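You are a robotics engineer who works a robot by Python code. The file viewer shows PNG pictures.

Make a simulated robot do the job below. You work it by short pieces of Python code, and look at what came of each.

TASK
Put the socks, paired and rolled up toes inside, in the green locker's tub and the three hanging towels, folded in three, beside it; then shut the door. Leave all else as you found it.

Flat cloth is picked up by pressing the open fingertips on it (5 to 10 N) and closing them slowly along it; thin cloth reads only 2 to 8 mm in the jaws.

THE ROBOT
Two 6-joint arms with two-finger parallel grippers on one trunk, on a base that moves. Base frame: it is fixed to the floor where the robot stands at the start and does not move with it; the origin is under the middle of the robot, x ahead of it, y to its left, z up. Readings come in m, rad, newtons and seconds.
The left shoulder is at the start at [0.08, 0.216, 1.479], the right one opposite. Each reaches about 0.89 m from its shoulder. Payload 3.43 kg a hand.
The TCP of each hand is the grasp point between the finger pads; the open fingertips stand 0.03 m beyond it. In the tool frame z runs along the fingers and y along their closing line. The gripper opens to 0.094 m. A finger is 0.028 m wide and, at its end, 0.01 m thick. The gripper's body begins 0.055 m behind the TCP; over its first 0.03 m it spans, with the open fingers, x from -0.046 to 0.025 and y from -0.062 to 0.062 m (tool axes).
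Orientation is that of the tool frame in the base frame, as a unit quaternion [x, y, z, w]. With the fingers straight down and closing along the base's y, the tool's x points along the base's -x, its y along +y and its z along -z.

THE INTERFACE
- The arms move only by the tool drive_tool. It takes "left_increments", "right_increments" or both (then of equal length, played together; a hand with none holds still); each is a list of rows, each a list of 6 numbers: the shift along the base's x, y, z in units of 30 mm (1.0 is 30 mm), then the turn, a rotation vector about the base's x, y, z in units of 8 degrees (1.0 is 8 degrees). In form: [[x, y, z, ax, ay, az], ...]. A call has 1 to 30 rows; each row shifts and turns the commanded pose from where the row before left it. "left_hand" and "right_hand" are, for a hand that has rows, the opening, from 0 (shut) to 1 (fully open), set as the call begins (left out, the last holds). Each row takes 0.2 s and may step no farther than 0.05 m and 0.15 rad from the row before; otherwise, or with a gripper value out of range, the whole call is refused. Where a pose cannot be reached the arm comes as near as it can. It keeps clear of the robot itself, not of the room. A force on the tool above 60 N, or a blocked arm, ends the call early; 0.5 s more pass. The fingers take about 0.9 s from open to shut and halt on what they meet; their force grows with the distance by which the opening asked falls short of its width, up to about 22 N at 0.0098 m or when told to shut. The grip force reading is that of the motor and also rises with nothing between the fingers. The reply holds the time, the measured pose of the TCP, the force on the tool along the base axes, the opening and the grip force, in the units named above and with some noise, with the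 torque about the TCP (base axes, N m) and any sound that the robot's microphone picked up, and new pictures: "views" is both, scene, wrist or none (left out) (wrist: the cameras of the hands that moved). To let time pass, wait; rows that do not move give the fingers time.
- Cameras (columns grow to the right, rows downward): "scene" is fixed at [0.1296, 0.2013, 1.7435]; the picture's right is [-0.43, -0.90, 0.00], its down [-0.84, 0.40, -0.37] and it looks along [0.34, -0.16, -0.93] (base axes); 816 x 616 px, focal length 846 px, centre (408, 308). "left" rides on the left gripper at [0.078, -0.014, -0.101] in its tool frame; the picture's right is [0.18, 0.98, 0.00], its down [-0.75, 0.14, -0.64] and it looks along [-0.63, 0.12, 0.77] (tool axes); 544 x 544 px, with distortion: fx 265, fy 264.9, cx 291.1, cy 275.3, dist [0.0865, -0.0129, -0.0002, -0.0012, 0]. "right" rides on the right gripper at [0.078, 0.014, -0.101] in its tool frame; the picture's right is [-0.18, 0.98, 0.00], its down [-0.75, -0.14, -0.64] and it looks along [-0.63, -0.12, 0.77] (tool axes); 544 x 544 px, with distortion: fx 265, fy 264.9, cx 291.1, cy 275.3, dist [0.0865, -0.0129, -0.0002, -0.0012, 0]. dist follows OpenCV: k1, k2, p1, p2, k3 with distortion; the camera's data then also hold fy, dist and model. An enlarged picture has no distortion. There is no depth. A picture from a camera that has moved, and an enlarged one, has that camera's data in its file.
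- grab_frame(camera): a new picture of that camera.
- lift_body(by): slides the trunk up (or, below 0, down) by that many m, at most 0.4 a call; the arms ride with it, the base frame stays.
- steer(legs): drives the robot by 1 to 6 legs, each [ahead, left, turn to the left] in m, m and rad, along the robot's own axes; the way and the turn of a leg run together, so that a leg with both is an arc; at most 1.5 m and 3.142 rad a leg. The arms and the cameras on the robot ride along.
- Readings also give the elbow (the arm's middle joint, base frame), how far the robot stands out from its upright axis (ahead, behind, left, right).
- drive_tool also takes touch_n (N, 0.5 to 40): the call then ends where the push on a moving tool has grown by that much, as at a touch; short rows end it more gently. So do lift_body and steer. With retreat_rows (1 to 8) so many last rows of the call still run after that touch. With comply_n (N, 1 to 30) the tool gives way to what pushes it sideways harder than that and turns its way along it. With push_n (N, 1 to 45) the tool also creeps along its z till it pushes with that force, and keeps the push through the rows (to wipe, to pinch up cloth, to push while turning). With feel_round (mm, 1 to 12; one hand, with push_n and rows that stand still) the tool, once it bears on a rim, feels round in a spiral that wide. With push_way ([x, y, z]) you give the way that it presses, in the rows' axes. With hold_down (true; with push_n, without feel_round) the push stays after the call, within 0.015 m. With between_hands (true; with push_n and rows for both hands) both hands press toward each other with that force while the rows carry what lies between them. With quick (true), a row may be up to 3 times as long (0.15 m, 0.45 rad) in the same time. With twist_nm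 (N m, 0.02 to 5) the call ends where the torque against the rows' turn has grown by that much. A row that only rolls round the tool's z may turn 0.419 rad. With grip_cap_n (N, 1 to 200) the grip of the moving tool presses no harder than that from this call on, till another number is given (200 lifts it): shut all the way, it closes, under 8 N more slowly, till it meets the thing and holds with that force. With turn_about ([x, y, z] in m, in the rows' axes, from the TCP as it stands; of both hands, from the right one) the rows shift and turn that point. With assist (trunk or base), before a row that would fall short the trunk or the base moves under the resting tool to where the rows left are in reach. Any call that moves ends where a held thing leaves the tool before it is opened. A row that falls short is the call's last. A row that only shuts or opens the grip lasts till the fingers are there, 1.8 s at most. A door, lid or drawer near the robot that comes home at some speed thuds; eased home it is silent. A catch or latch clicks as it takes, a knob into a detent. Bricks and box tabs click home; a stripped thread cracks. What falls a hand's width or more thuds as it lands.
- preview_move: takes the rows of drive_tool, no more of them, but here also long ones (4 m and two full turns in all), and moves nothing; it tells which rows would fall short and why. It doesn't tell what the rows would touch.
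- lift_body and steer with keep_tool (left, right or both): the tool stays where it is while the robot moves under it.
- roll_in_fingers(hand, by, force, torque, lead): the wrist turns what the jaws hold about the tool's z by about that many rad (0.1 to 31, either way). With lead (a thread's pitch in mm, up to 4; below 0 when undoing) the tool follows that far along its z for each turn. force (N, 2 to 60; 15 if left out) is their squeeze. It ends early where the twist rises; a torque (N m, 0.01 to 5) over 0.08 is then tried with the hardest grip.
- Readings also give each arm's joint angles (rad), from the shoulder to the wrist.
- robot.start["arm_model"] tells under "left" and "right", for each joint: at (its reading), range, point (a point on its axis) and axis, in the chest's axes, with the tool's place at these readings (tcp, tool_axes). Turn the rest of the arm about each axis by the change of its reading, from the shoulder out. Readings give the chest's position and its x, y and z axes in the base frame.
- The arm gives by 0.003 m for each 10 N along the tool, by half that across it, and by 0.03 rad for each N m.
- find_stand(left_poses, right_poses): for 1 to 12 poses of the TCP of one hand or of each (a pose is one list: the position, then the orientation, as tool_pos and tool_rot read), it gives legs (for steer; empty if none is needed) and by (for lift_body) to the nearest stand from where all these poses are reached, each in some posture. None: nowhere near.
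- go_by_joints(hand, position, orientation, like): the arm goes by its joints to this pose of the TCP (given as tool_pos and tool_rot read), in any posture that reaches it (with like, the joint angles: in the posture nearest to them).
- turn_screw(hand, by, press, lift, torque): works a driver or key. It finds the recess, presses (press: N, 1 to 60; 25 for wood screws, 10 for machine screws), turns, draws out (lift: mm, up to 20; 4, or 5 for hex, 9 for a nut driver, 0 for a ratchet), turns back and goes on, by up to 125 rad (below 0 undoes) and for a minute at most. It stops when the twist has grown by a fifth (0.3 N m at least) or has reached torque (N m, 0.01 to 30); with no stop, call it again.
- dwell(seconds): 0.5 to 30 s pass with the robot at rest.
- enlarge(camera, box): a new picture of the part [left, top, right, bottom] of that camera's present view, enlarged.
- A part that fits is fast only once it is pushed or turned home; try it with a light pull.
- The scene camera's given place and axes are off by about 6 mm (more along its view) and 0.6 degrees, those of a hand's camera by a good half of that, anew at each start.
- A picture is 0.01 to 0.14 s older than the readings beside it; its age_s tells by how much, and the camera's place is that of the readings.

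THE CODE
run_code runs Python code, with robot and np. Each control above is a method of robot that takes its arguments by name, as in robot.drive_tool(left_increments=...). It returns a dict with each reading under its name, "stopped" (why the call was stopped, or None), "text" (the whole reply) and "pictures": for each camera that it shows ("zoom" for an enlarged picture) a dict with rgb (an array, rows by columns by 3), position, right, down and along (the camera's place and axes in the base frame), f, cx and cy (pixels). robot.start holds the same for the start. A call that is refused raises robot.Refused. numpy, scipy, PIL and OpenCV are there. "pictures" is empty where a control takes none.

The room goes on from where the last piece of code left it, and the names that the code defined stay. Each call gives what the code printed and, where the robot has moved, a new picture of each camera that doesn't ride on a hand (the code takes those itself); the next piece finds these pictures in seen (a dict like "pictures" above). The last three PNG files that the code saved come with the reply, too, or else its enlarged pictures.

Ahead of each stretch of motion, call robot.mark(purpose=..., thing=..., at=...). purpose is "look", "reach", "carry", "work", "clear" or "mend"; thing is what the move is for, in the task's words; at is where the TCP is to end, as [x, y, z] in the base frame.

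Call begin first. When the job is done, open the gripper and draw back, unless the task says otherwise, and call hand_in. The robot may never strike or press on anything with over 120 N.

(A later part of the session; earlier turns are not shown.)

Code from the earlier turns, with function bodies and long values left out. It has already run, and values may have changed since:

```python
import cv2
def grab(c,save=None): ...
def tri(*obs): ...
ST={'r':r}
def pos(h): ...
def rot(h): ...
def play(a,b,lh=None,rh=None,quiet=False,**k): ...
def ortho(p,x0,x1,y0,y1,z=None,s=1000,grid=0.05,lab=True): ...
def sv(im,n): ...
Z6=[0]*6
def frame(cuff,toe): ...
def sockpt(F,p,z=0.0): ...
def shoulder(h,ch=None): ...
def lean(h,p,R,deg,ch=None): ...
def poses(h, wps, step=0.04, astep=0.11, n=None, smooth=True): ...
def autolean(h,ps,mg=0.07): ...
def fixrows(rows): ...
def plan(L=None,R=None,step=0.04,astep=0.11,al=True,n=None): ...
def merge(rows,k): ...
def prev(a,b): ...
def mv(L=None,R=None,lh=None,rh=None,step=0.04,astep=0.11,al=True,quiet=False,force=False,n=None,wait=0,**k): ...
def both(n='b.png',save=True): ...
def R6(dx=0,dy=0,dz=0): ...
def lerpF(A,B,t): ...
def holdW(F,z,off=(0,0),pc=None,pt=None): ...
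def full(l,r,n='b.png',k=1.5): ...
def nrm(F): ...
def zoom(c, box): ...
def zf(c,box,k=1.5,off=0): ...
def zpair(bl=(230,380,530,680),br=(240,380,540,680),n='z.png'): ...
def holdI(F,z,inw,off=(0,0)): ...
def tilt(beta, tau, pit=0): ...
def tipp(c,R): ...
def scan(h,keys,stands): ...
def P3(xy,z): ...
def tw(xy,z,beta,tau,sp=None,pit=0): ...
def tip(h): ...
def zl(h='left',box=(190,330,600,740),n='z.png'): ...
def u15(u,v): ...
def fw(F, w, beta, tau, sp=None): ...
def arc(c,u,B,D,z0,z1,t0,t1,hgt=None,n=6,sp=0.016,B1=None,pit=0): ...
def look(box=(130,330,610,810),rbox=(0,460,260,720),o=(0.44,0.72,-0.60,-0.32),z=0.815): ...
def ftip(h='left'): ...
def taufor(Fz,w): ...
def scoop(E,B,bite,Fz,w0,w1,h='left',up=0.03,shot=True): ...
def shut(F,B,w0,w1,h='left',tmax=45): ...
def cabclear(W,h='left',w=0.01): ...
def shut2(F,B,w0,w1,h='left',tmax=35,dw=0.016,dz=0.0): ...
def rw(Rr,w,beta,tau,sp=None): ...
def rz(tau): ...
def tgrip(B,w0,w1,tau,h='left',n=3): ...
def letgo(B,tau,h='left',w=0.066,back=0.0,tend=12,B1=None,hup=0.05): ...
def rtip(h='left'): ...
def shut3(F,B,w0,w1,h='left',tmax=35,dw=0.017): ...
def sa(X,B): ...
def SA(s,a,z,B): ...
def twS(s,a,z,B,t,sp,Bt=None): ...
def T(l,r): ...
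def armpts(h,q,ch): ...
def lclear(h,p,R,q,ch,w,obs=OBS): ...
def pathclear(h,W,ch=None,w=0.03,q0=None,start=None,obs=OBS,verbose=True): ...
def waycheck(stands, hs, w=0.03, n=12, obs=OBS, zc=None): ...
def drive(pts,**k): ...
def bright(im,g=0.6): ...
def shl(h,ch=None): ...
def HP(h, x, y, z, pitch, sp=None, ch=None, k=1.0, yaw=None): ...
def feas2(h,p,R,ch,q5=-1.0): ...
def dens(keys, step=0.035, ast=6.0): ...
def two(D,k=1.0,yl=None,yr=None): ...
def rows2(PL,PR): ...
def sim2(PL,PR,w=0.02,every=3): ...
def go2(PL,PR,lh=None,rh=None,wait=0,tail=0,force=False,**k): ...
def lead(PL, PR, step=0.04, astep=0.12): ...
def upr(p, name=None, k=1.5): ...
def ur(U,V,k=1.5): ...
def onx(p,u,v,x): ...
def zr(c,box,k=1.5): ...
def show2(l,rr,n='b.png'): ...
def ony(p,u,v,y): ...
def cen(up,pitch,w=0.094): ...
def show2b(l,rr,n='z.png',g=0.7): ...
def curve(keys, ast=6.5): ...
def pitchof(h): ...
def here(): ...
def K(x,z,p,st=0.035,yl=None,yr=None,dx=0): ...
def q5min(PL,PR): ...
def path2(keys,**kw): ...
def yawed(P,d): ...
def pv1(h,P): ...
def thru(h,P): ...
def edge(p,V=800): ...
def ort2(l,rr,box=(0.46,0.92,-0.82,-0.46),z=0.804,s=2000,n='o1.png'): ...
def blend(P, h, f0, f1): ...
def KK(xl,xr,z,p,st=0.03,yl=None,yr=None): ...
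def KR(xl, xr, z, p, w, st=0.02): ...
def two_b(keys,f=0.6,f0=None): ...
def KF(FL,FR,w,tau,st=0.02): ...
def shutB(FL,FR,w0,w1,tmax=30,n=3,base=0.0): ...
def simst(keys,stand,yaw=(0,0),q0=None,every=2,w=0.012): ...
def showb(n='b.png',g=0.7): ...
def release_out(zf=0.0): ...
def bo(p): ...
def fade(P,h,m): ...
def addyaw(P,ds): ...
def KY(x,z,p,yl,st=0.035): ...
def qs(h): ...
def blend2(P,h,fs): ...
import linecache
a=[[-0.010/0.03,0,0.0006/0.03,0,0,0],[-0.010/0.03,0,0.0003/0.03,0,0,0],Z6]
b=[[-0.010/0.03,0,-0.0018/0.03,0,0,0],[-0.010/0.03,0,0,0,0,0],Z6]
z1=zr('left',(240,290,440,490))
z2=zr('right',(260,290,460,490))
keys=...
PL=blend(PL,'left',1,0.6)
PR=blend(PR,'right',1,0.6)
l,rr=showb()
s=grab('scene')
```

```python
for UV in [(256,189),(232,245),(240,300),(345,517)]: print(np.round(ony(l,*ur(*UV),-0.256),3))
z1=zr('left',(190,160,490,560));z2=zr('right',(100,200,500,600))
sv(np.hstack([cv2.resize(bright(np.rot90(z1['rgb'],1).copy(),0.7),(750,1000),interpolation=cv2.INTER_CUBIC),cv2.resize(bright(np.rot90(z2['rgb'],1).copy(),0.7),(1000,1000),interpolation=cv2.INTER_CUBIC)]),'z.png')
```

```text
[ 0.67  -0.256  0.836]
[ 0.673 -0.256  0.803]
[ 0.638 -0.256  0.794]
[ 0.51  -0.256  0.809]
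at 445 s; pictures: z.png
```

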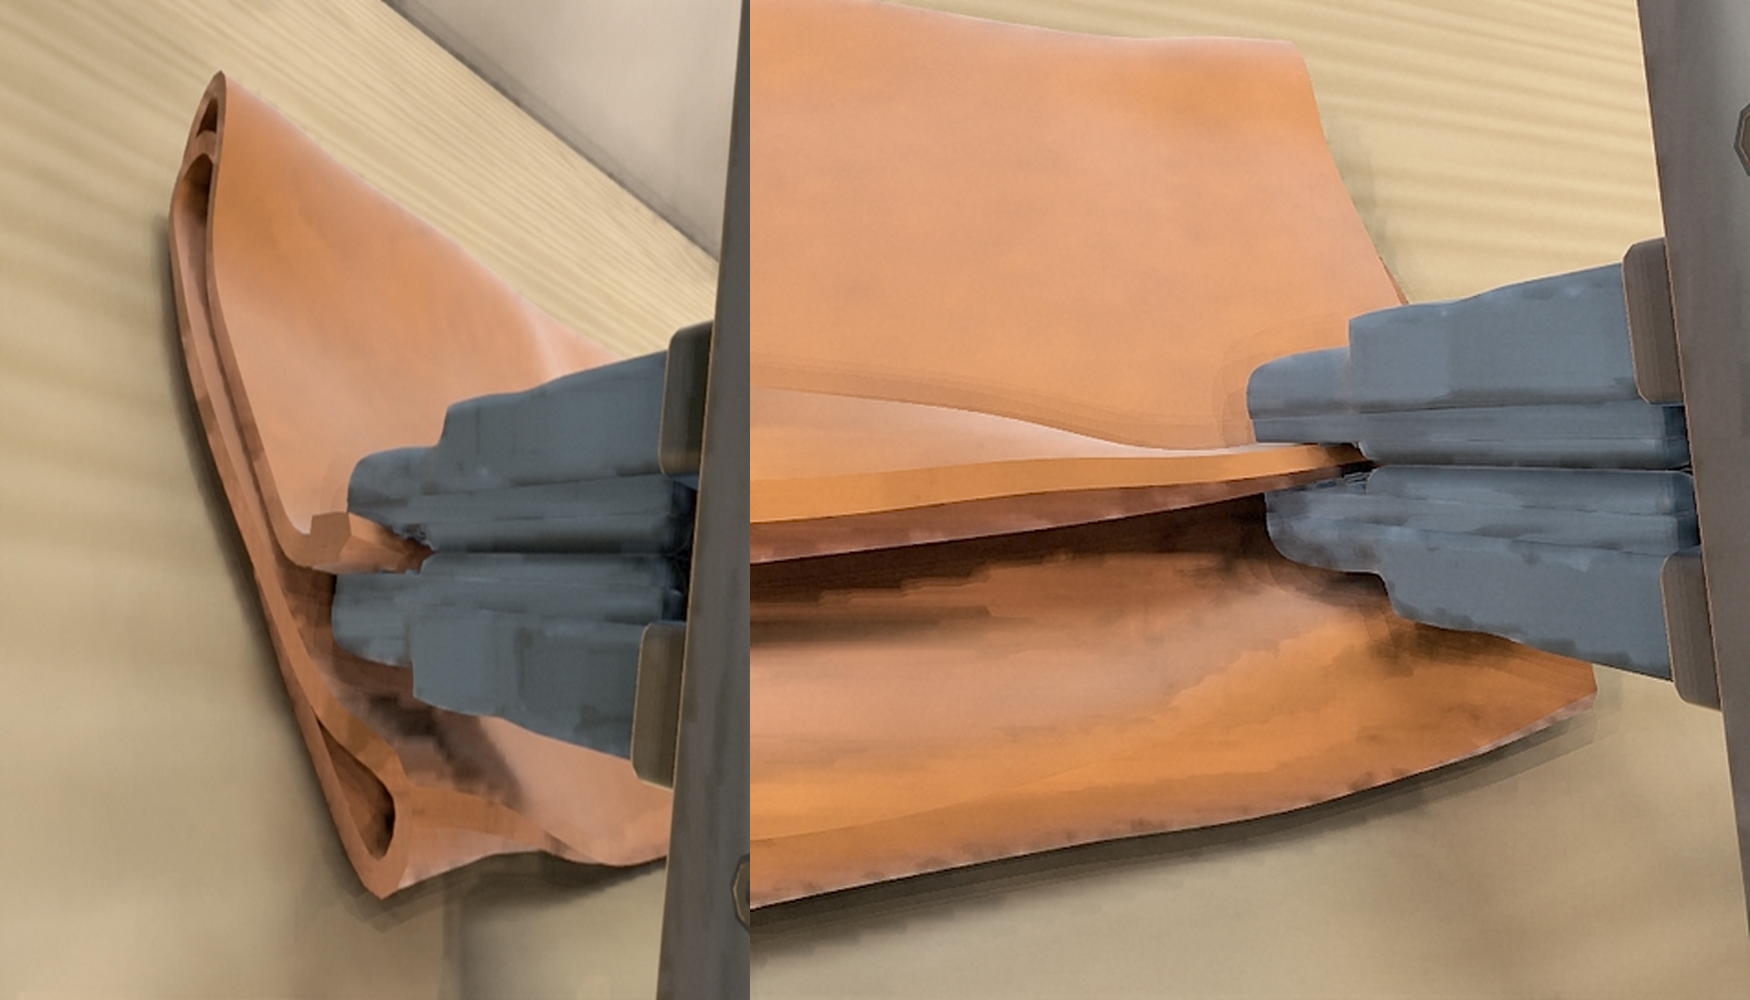

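```python
rl,rr_=rtip('left'),rtip('right');print(rl,rr_)
w=0.056
keys=[here(),KR(rl[0]+0.003,rr_[0],0.822,45,w,0.012),KR(rl[0]-0.028,rr_[0]-0.028,0.828,38,w,0.014),KR(0.498,0.499,0.833,26,w,0.014)]
PL,PR=two_b(keys);sim2(PL,PR,w=w,every=2)
robot.mark(purpose='reach',thing='orange towel',at=[0.52,-0.272,0.838])
r=go2(PL,PR,lh=w/0.094,rh=w/0.094)
l,rr=showb();ort2(l,rr,z=0.811,box=(0.46,0.76,-0.56,-0.22),s=2400)
s=grab('scene');sv(ortho(s,0.44,0.84,-0.60,-0.20,z=0.81,s=2000,grid=0.02),'o2.png')
```

```text
[ 0.5583 -0.2714  0.8191] [ 0.5567 -0.4909  0.8196]
0  [ 0.574 -0.272  0.831] e0.000 m0.41 j3 dq0.09 c0.039 [-0.33 -0.81] [ 0.571 -0.49   0.832] e0.000 m0.44 j3 dq0.08 c0.283 [-0.49 -0.92] hh 0.069 zmin 0.804
2  [ 0.58  -0.272  0.843] e0.000 m0.38 j3 dq0.03 c0.039 [-0.29 -0.87] [ 0.575 -0.49   0.843] e0.000 m0.40 j3 dq0.03 c0.282 [-0.44 -0.97] hh 0.068 zmin 0.816
4  [ 0.55  -0.272  0.845] e0.000 m0.30 j3 dq0.10 c0.041 [-0.23 -1.05] [ 0.548 -0.49   0.845] e0.000 m0.33 j3 dq0.09 c0.281 [-0.35 -1.14] hh 0.065 zmin 0.822
6  [ 0.523 -0.272  0.845] e0.000 m0.24 j3 dq0.15 c0.043 [-0.13 -1.33] [ 0.524 -0.49   0.845] e0.000 m0.28 j3 dq0.14 c0.277 [-0.21 -1.39] hh 0.059 zmin 0.829
t 447.2 stopped: None base [0.2032, -0.4115, 0.014] trunk [-0.69, 0.15]
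  left [0.5106, -0.2706, 0.872] [0.73, 0.645, 0.148, 0.17] F [-1.9, -2.2, -3.8] w 0.0557 g 0.1 q [-0.436, -0.564, 0.0, 2.325, -0.129, -1.326, -1.271] elb [0.13, -0.129, 1.033]
  right [0.5108, -0.4923, 0.8723] [0.613, 0.757, 0.174, 0.144] F [0.6, 2.9, -1.4] w 0.0557 g 0.1 q [-0.689, -0.494, 0.0, 2.288, -0.218, -1.393, 2.063] elb [0.18, -0.717, 1.0219]
   ["left joints allow a turn about the tool's z of: [1.745, -4.189]", "right joints allow a turn about the tool's z of: [0.873, -5.061]"]
at 447 s; pictures: scene, b.png, o1.png, o2.png
```

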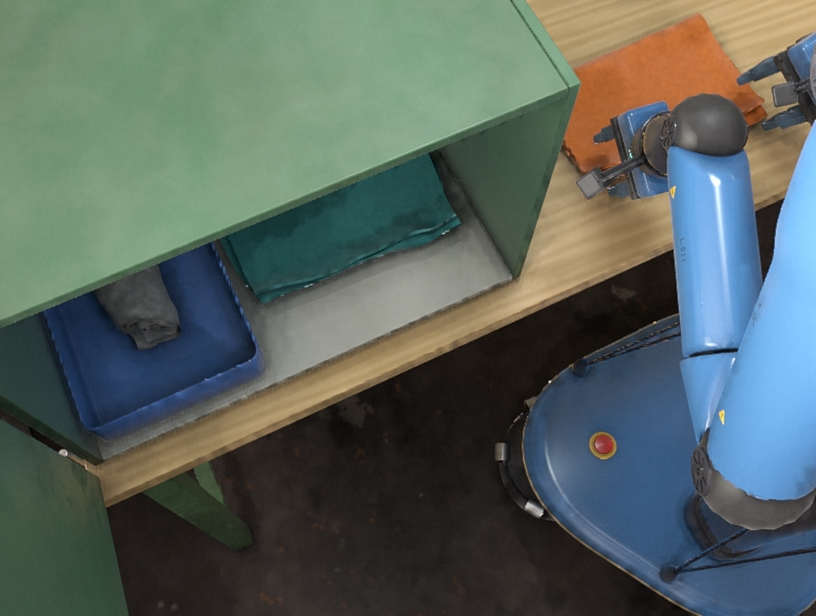

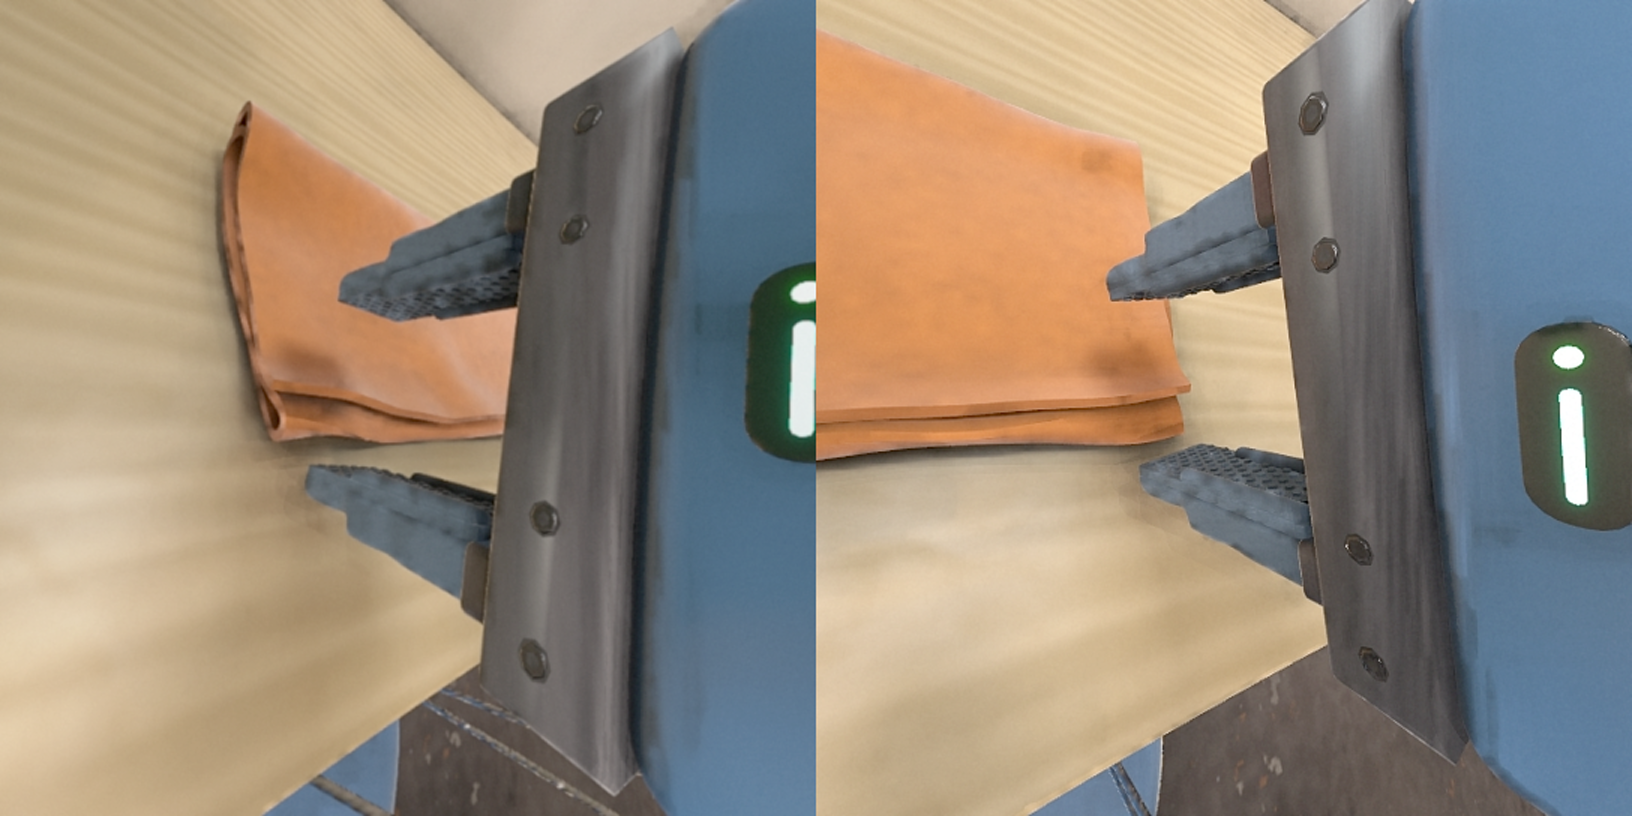

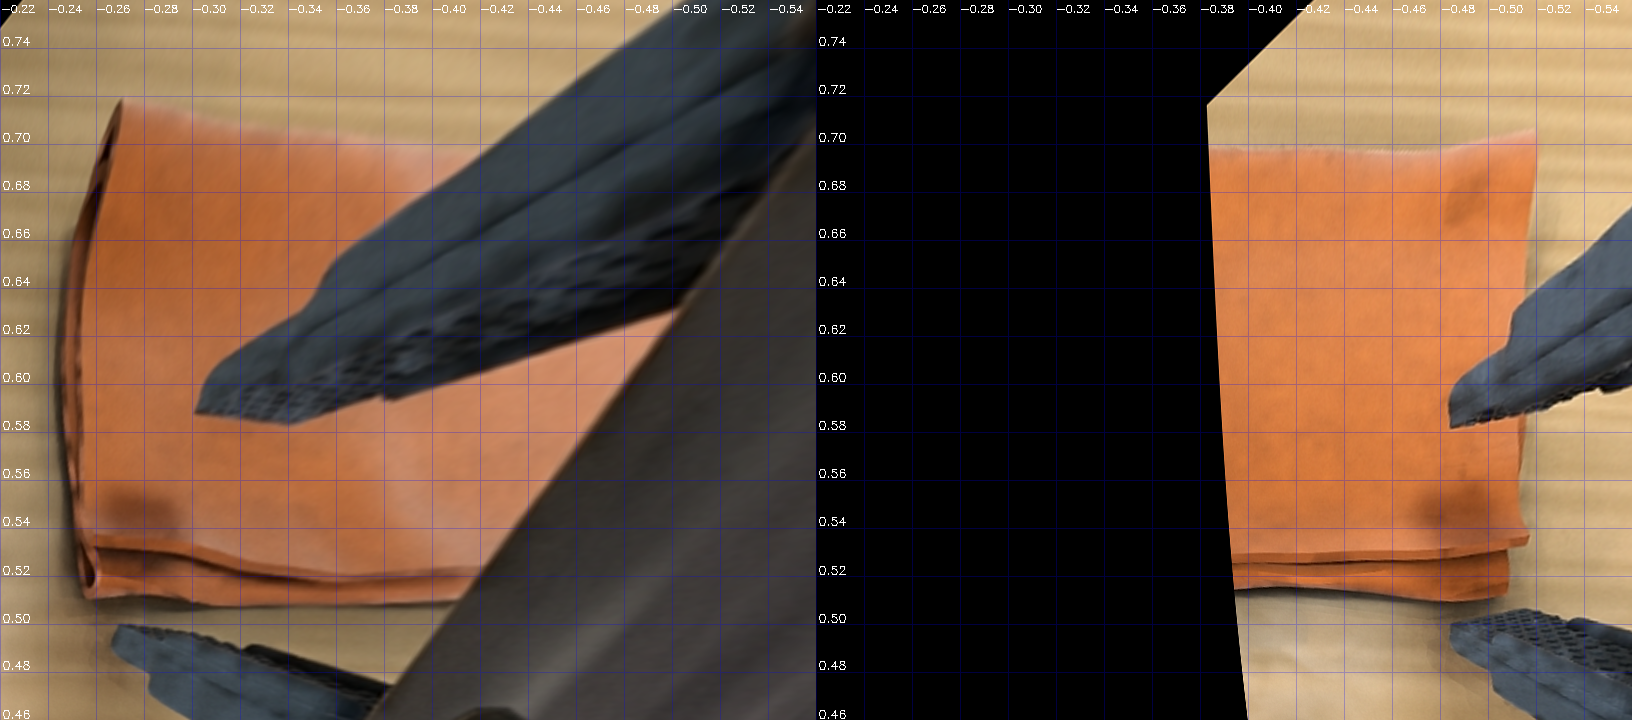

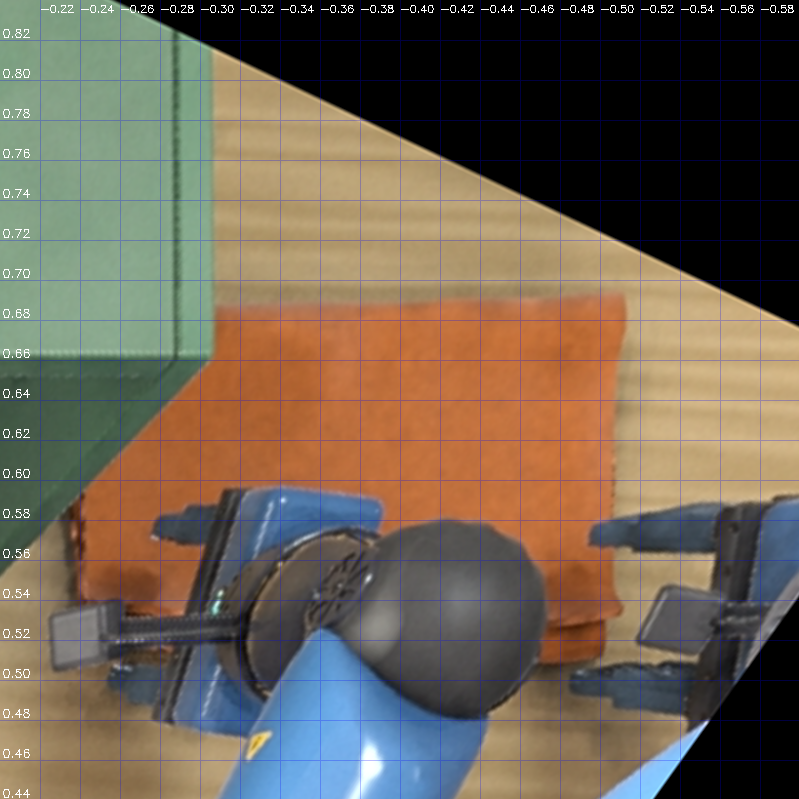

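```python
YL,YR=-0.269,-0.464
FL=np.array([0.562,YL,0.8085]);FR=np.array([0.561,YR,0.8085]);w0=0.062;t0=taufor(FL[2],w0);print(t0)
keys=[here(),KF(FL+[0,0,0.014],FR+[0,0,0.014],w0,t0+3,0.015),KF(FL,FR,w0,t0,0.006)]
PL,PR=two_b(keys,1.0,0.6);sim2(PL,PR,w=w0,every=1)
sim2(*two([np.array(KF(FL,FR,0.008,30)[:7])],k=0))
robot.mark(purpose='reach',thing='orange towel',at=[float(x) for x in PL[-1][0]])
r=go2(PL,PR,lh=w0/0.094,rh=w0/0.094)
l,rr=showb()
```

```text
6.6320589042625375
0  [ 0.528 -0.271  0.833] e0.000 m0.29 j3 dq0.17 c0.043 [-0.09 -1.5 ] [ 0.527 -0.476  0.834] e0.000 m0.35 j3 dq0.17 c0.259 [-0.15 -1.56] hh 0.040 zmin 0.821
1  [ 0.531 -0.269  0.823] e0.000 m0.35 j3 dq0.12 c0.045 [-0.06 -1.62] [ 0.53  -0.467  0.824] e0.000 m0.34 j5 dq0.11 c0.246 [-0.11 -1.66] hh 0.027 zmin 0.815
2  [ 0.531 -0.269  0.816] e0.000 m0.34 j5 dq0.05 c0.046 [-0.04 -1.66] [ 0.53  -0.464  0.816] e0.000 m0.30 j5 dq0.05 c0.243 [-0.09 -1.7 ] hh 0.024 zmin 0.809
3  [ 0.531 -0.269  0.81 ] e0.000 m0.32 j5 dq0.03 c0.048 [-0.04 -1.68] [ 0.53  -0.464  0.809] e0.000 m0.29 j5 dq0.04 c0.243 [-0.07 -1.72] hh 0.024 zmin 0.804
4  [ 0.531 -0.269  0.805] e0.000 m0.32 j5 dq0.02 c0.049 [-0.04 -1.69] [ 0.53  -0.464  0.805] e0.000 m0.29 j5 dq0.05 c0.244 [-0.07 -1.72] hh 0.025 zmin 0.800
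0  [ 0.559 -0.269  0.806] e0.000 m0.42 j3 dq0.18 c0.049 [-0.23 -1.17] [ 0.558 -0.464  0.806] e0.000 m0.50 j3 dq0.34 c0.244 [-0.38 -1.33] hh 0.025 zmin 0.796
t 448.5 stopped: None base [0.2032, -0.4115, 0.014] trunk [-0.69, 0.15]
  left [0.5273, -0.2689, 0.836] [0.708, 0.704, 0.044, 0.041] F [-2.9, -5.0, 1.8] w 0.0616 g 0.1 q [-0.337, -0.328, 0.0, 2.128, -0.04, -1.684, -1.264] elb [0.201, -0.17, 1.004]
  right [0.5277, -0.4642, 0.8358] [0.704, 0.707, 0.046, 0.038] F [-1.6, 5.5, 3.5] w 0.0617 g 0.1 q [-0.618, -0.23, 0.0, 2.049, -0.063, -1.716, 2.189] elb [0.248, -0.654, 0.998]
   ["left joints allow a turn about the tool's z of: [1.745, -4.189]", "right joints allow a turn about the tool's z of: [0.698, -5.061]"]
at 449 s; pictures: scene, b.png
```

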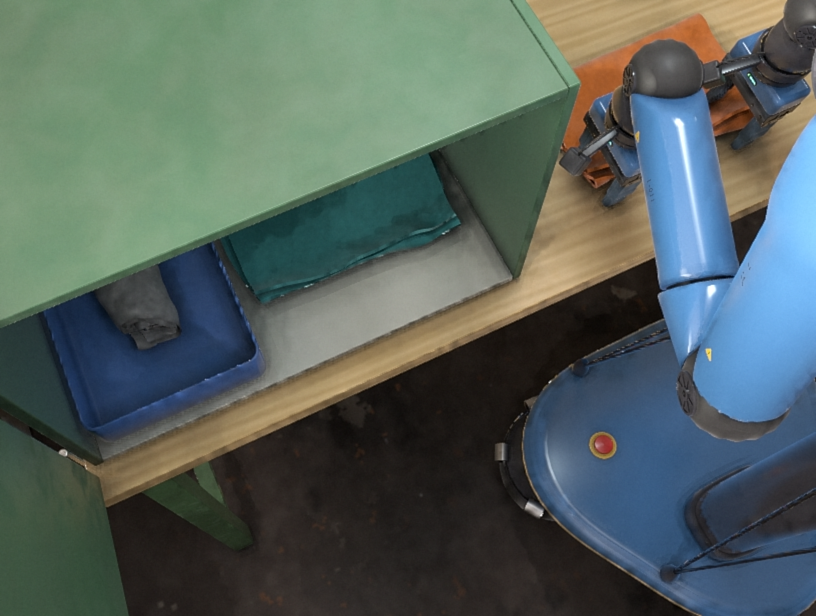

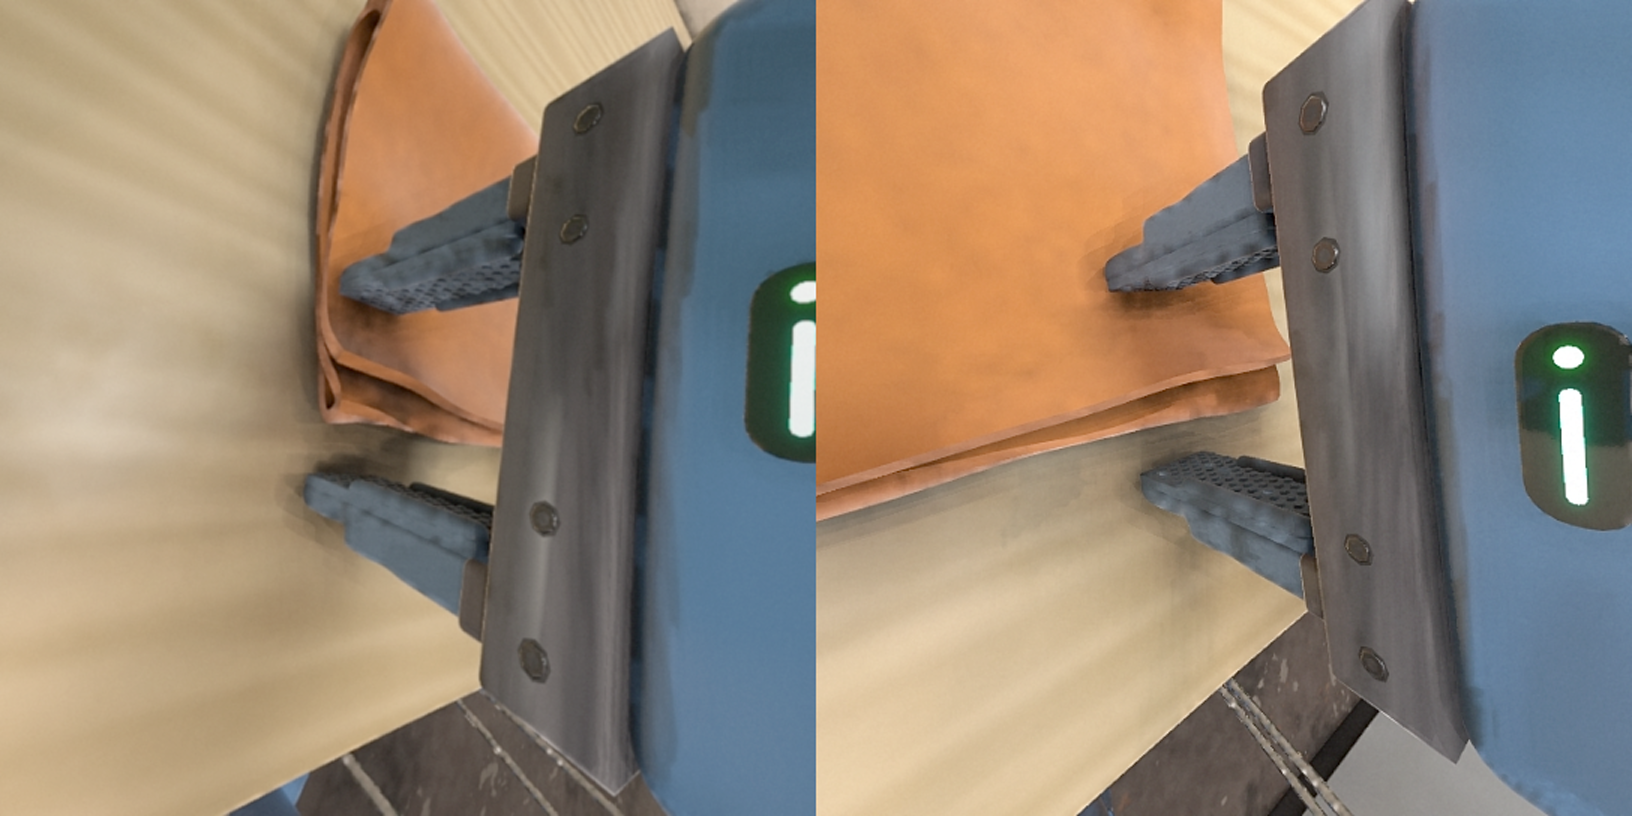

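```python
robot.mark(purpose='carry',thing='orange towel',at=[0.55,0.177,0.86])
r=shutB(FL+[0,0,0.001],FR+[0,0,0.001],w0,0.009,tmax=28,n=3)
l,rr=showb()
z1=zr('left',(240,290,440,490));z2=zr('right',(260,290,460,490));show2b(z1,z2)
```

```text
w 0.0356 0.0353 F [-1.8, -2.1, 0.7] [0.5, 5.6, 3.2] g 1.7 0.9
  w 0.0281 0.0268 F [-1.6, -2.8, 0.2] [0.9, 5.2, 2.2] g 3.5 0.9
  w 0.0099 0.0129 F [-2.4, -2.7, 2.9] [-5.0, 3.8, 6.2] g 18.9 22.0
at 453 s; pictures: scene, b.png, z.png
```

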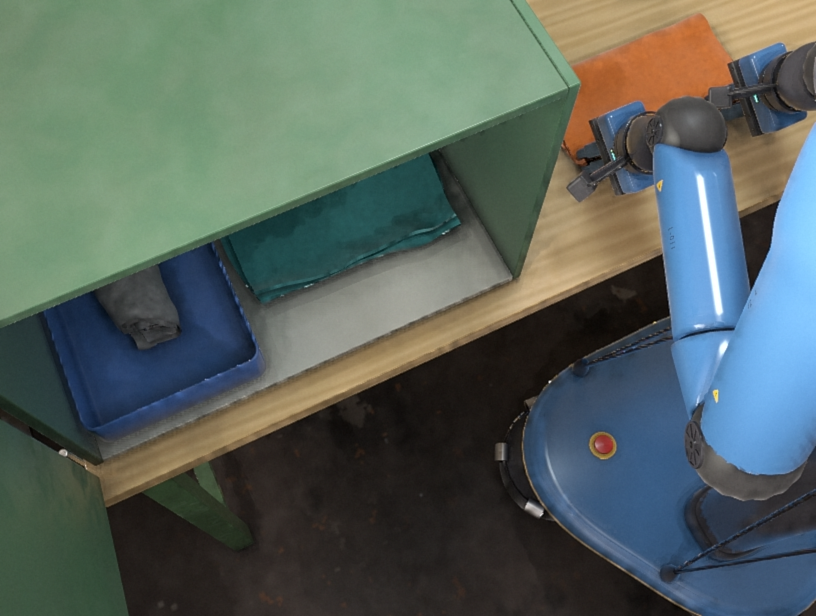

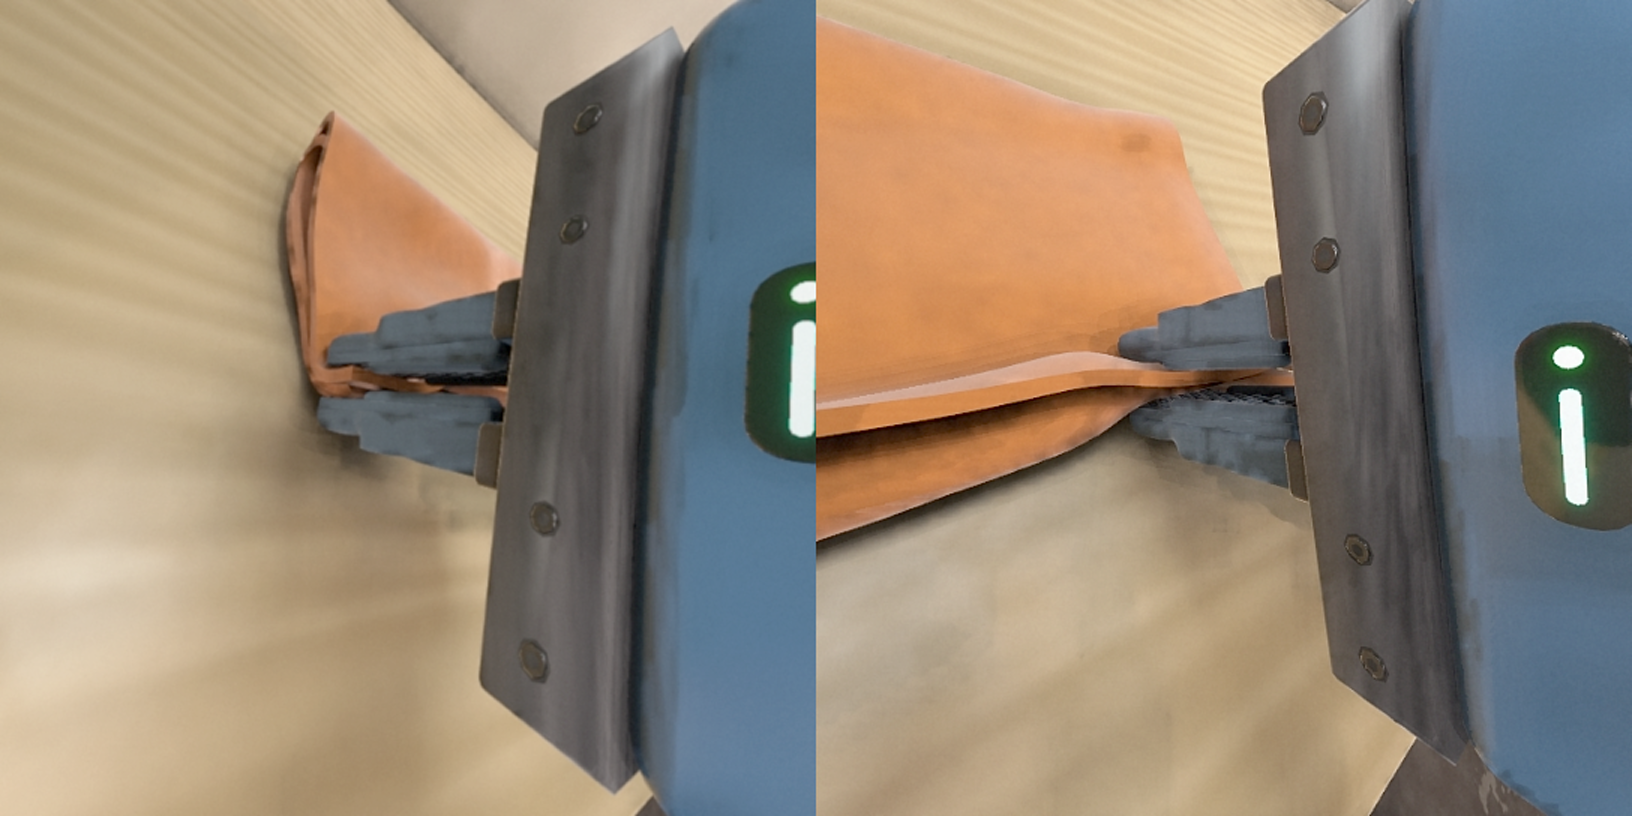

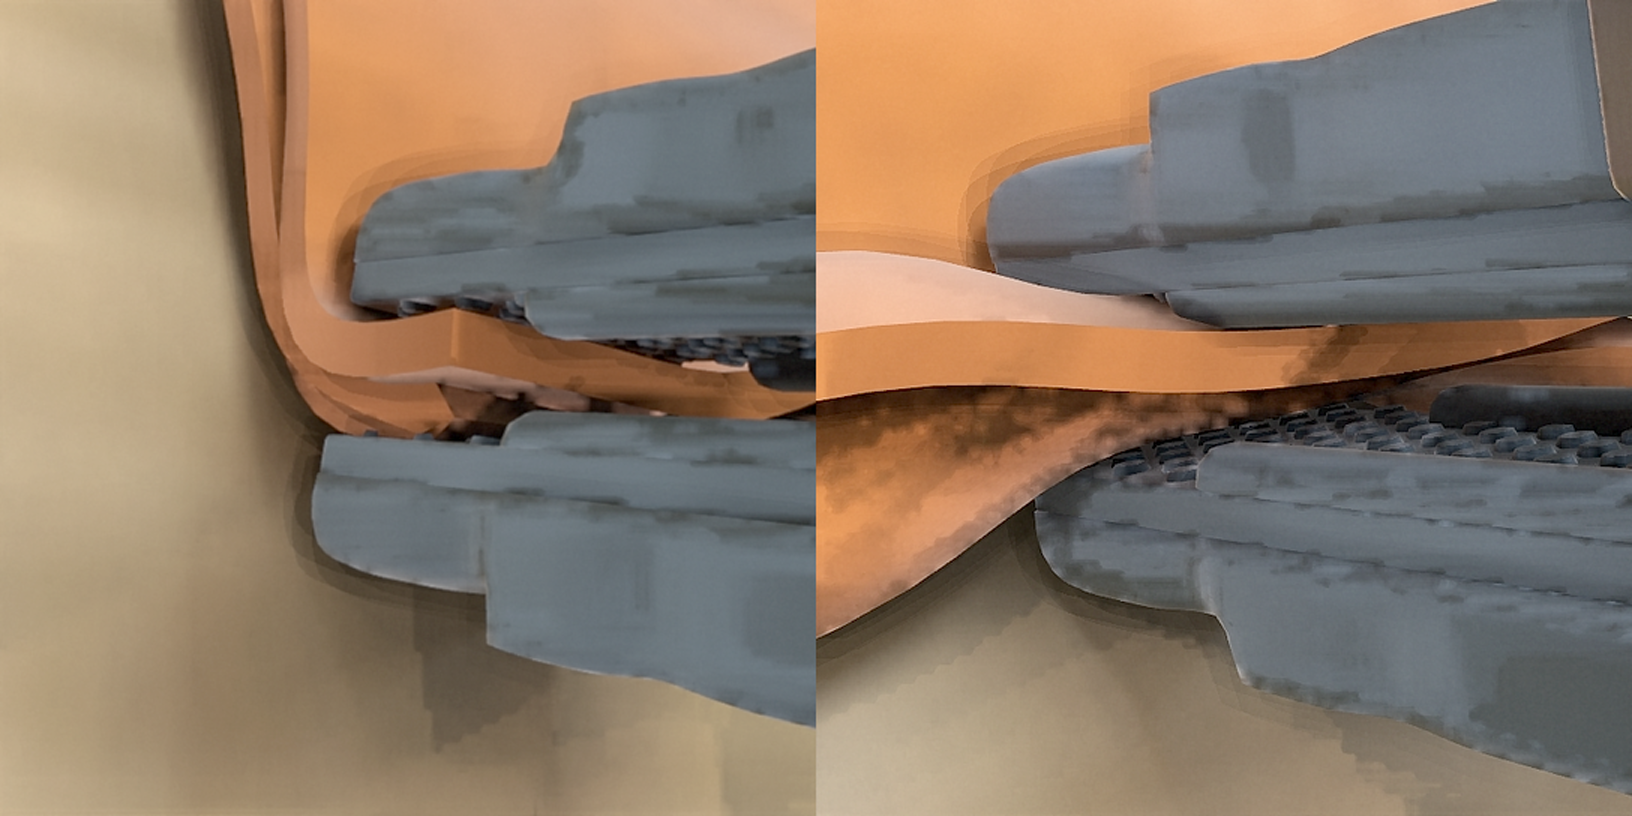

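```python
bx,by,bth=ST['r']['robot x, y, heading']
cl,cr=by+0.081,by-0.114
keysC=[here(),KK(0.572,0.572,0.83,32,0.015,-0.271,-0.466),KK(0.642,0.642,0.90,45,0.028,-0.281,-0.476),KK(0.680,0.682,0.96,60,0.025,-0.303,-0.498),KK(0.681,0.684,0.997,70,0.02,cl,cr)]
PL,PR=two(curve(keysC),k=0);sim2(PL,PR,every=3)
r=go2(PL,PR)
l,rr=showb()
```

```text
0  [ 0.564 -0.27   0.819] e0.000 m0.39 j3 dq0.02 c0.050 [-0.21 -1.22] [ 0.563 -0.465  0.818] e0.000 m0.48 j3 dq0.02 c0.245 [-0.37 -1.37] hh 0.025 zmin 0.808
3  [ 0.611 -0.276  0.868] e0.000 m0.34 j3 dq0.03 c0.056 [-0.27 -1.18] [ 0.611 -0.471  0.869] e0.000 m0.41 j3 dq0.04 c0.251 [-0.44 -1.32] hh 0.025 zmin 0.856
6  [ 0.665 -0.289  0.929] e0.000 m0.32 j3 dq0.05 c0.069 [-0.38 -1.08] [ 0.666 -0.484  0.929] e0.000 m0.36 j3 dq0.07 c0.264 [-0.52 -1.17] hh 0.025 zmin 0.913
9  [ 0.681 -0.318  0.982] e0.000 m0.31 j3 dq0.11 c0.098 [-0.65 -0.95] [ 0.684 -0.513  0.982] e0.000 m0.29 j3 dq0.08 c0.293 [-0.64 -0.93] hh 0.025 zmin 0.960
10  [ 0.681 -0.33   0.997] e0.000 m0.32 j3 dq0.11 c0.110 [-0.77 -0.93] [ 0.684 -0.526  0.997] e0.000 m0.27 j3 dq0.09 c0.305 [-0.67 -0.84] hh 0.025 zmin 0.968
t 455.5 stopped: None base [0.2032, -0.4115, 0.014] trunk [-0.69, 0.15]
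  left [0.6537, -0.3305, 1.0046] [0.579, 0.582, 0.404, 0.404] F [1.6, -1.0, -5.0] w 0.0075 g 12.8 q [-0.654, -0.335, 0.0, 2.246, -0.768, -0.935, -0.794] elb [0.211, -0.145, 1.004]
  right [0.6572, -0.5256, 1.0061] [0.58, 0.58, 0.405, 0.405] F [0.1, 4.3, -0.8] w 0.0117 g 19.6 q [-0.496, -0.401, 0.0, 2.297, -0.665, -0.843, 2.244] elb [0.192, -0.68, 1.011]
   ["left joints allow a turn about the tool's z of: [2.094, -3.665]", "right joints allow a turn about the tool's z of: [0.698, -5.236]"]
at 455 s; pictures: scene, b.png
```

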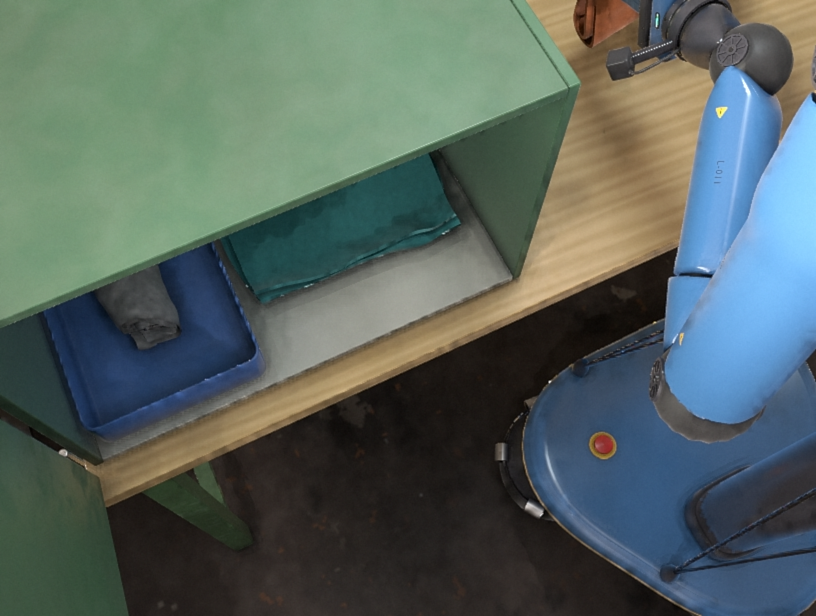

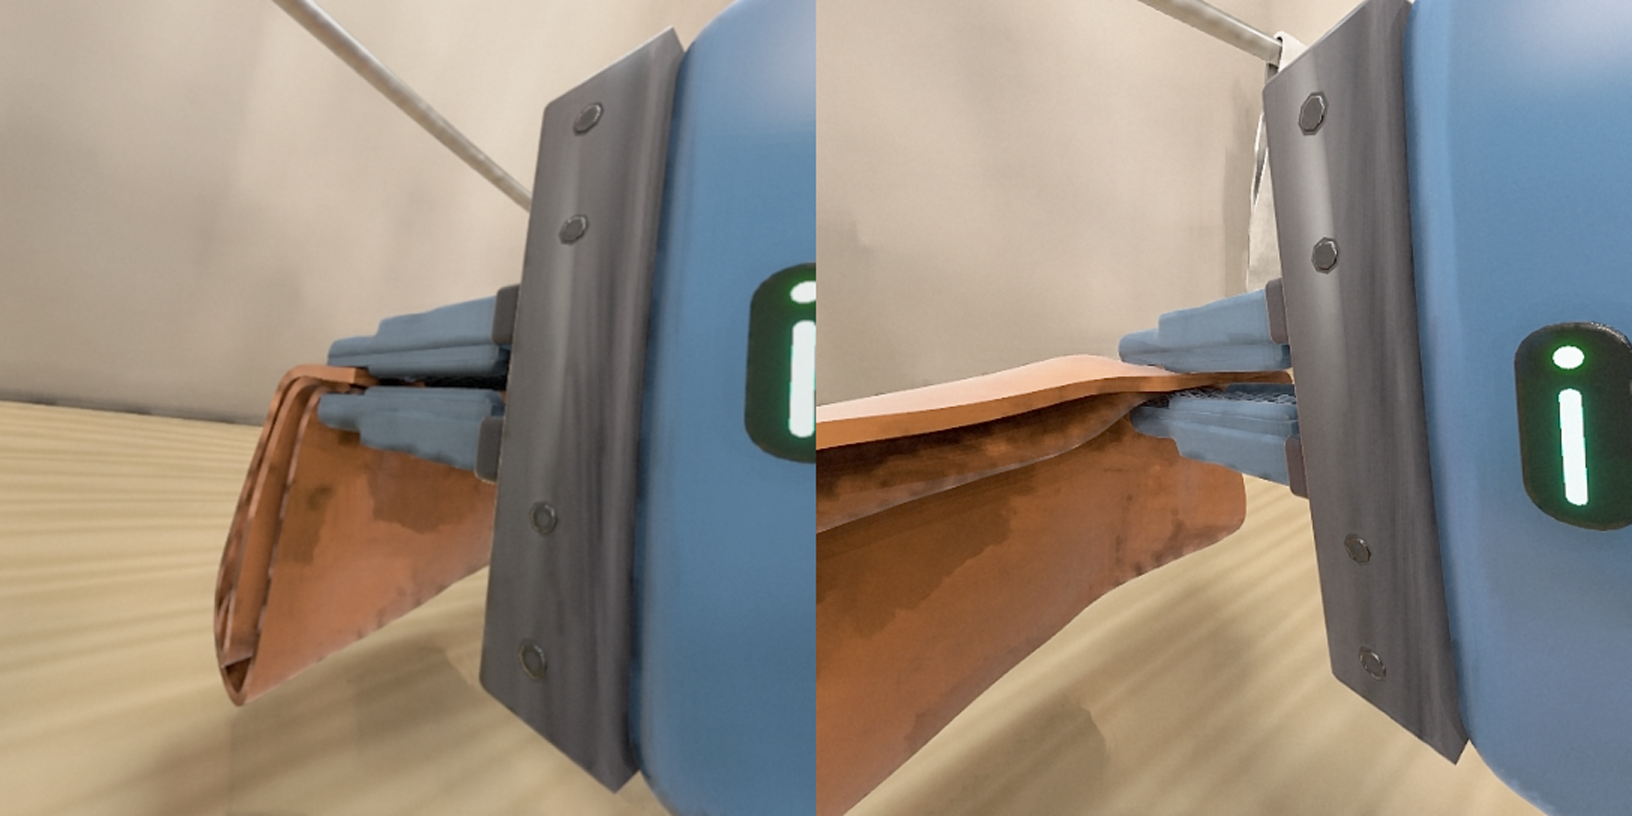

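```python
z1=zr('left',(240,290,440,490));z2=zr('right',(260,290,460,490));show2b(z1,z2)
print(np.round(ony(l,*ur(238,705),-0.312),3),np.round(ony(l,*ur(215,600),-0.312),3),np.round(ony(rr,*ur(1245-816,520),-0.575),3))
waycheck([(-0.095,-0.33,0),(-0.068,0.105,0)],{h:(pos(h),rot(h),qs(h)) for h in('left','right')},n=25)
```

```text
[ 0.645 -0.312  0.897] [ 0.687 -0.312  0.896] [ 0.684 -0.575  0.902]
[-0.095 -0.33   0.   ] {'left': (np.float64(0.078), 'h-wallR'), 'right': (np.float64(0.264), 'h-wallR')} {'left': array([ 0.357, -0.255,  1.005]), 'right': array([ 0.357, -0.45 ,  1.006])}
[-0.068  0.105  0.   ] {'left': (np.float64(0.033), 'ua-door3'), 'right': (np.float64(0.038), 'f-wallR')} {'left': array([0.384, 0.18 , 1.005]), 'right': array([ 0.384, -0.015,  1.006])}
at 456 s; pictures: z.png
```

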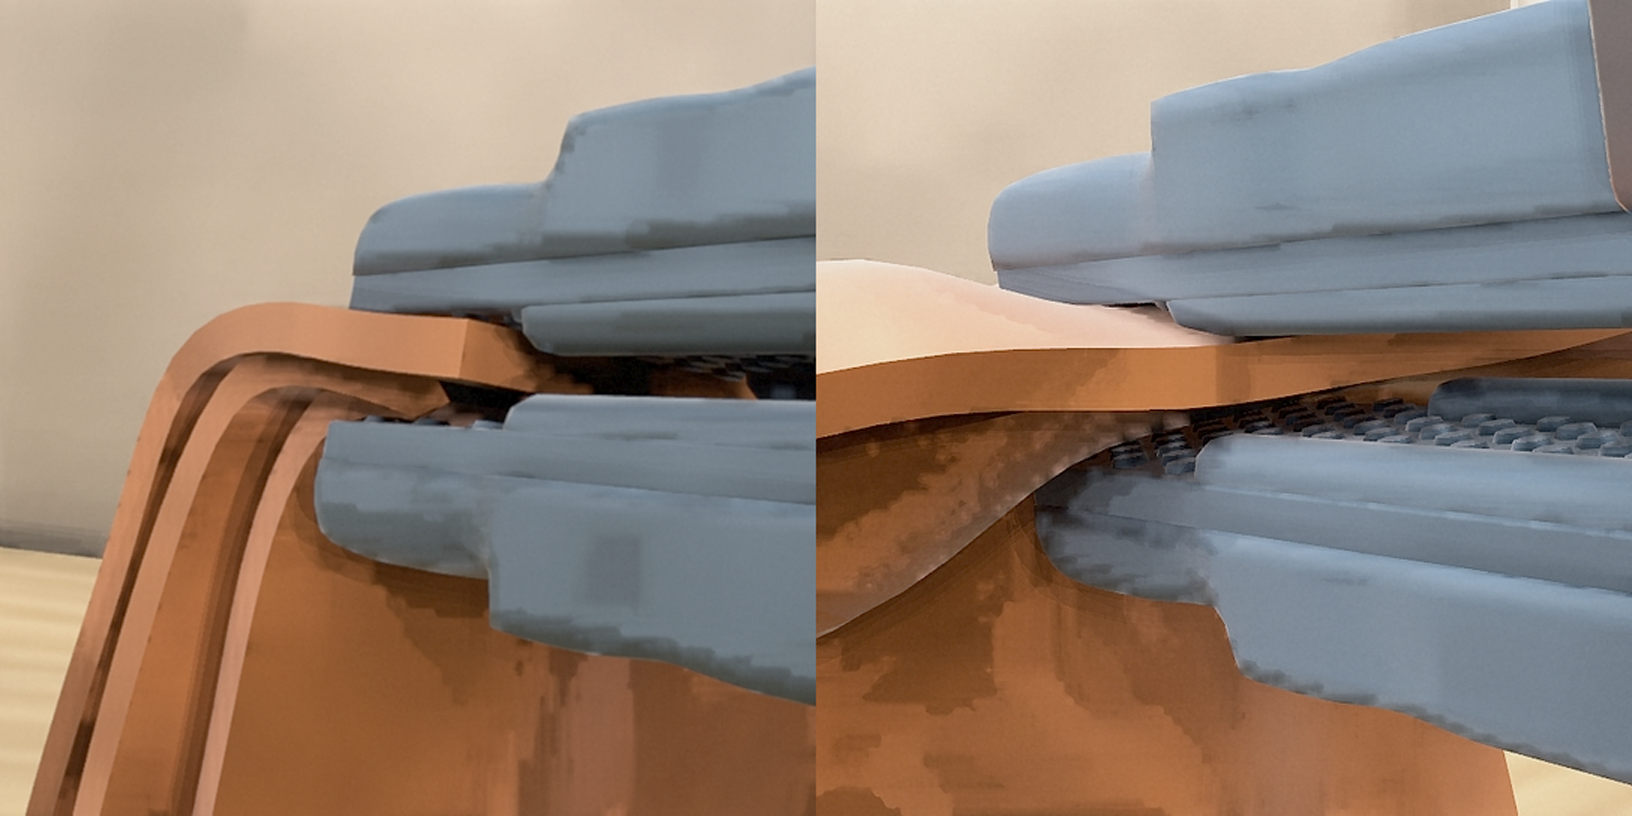

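```python
s=grab('scene');print(tri((l,*ur(238,705)),(s,590,46)))
robot.mark(purpose='carry',thing='orange towel',at=[0.55,0.177,0.86])
r=drive([(-0.095,-0.33),(-0.068,0.103,0.0)])
l,rr=showb()
print(tip('left'),tip('right'))
```

```text
(array([ 0.7205, -0.3596,  0.7911]), [0.0007, 0.0007])
t 461.2 stopped: None base [-0.0814, 0.1169, 0.011] trunk [-0.69, 0.15]
  left [0.371, 0.1918, 1.0043] [0.58, 0.581, 0.404, 0.405] F [0.8, -2.3, -3.0] w 0.0075 g 13.6 q [-0.654, -0.335, 0.0, 2.246, -0.768, -0.934, -0.794] elb [-0.072, 0.379, 1.004]
  right [0.3741, -0.0035, 1.0054] [0.581, 0.579, 0.405, 0.404] F [0.6, 3.7, 0.5] w 0.0117 g 19.3 q [-0.497, -0.401, 0.0, 2.295, -0.665, -0.843, 2.244] elb [-0.091, -0.155, 1.011]
[0.3991 0.1918 0.9939] [ 0.4023 -0.0035  0.995 ]
at 461 s; pictures: scene, b.png
```

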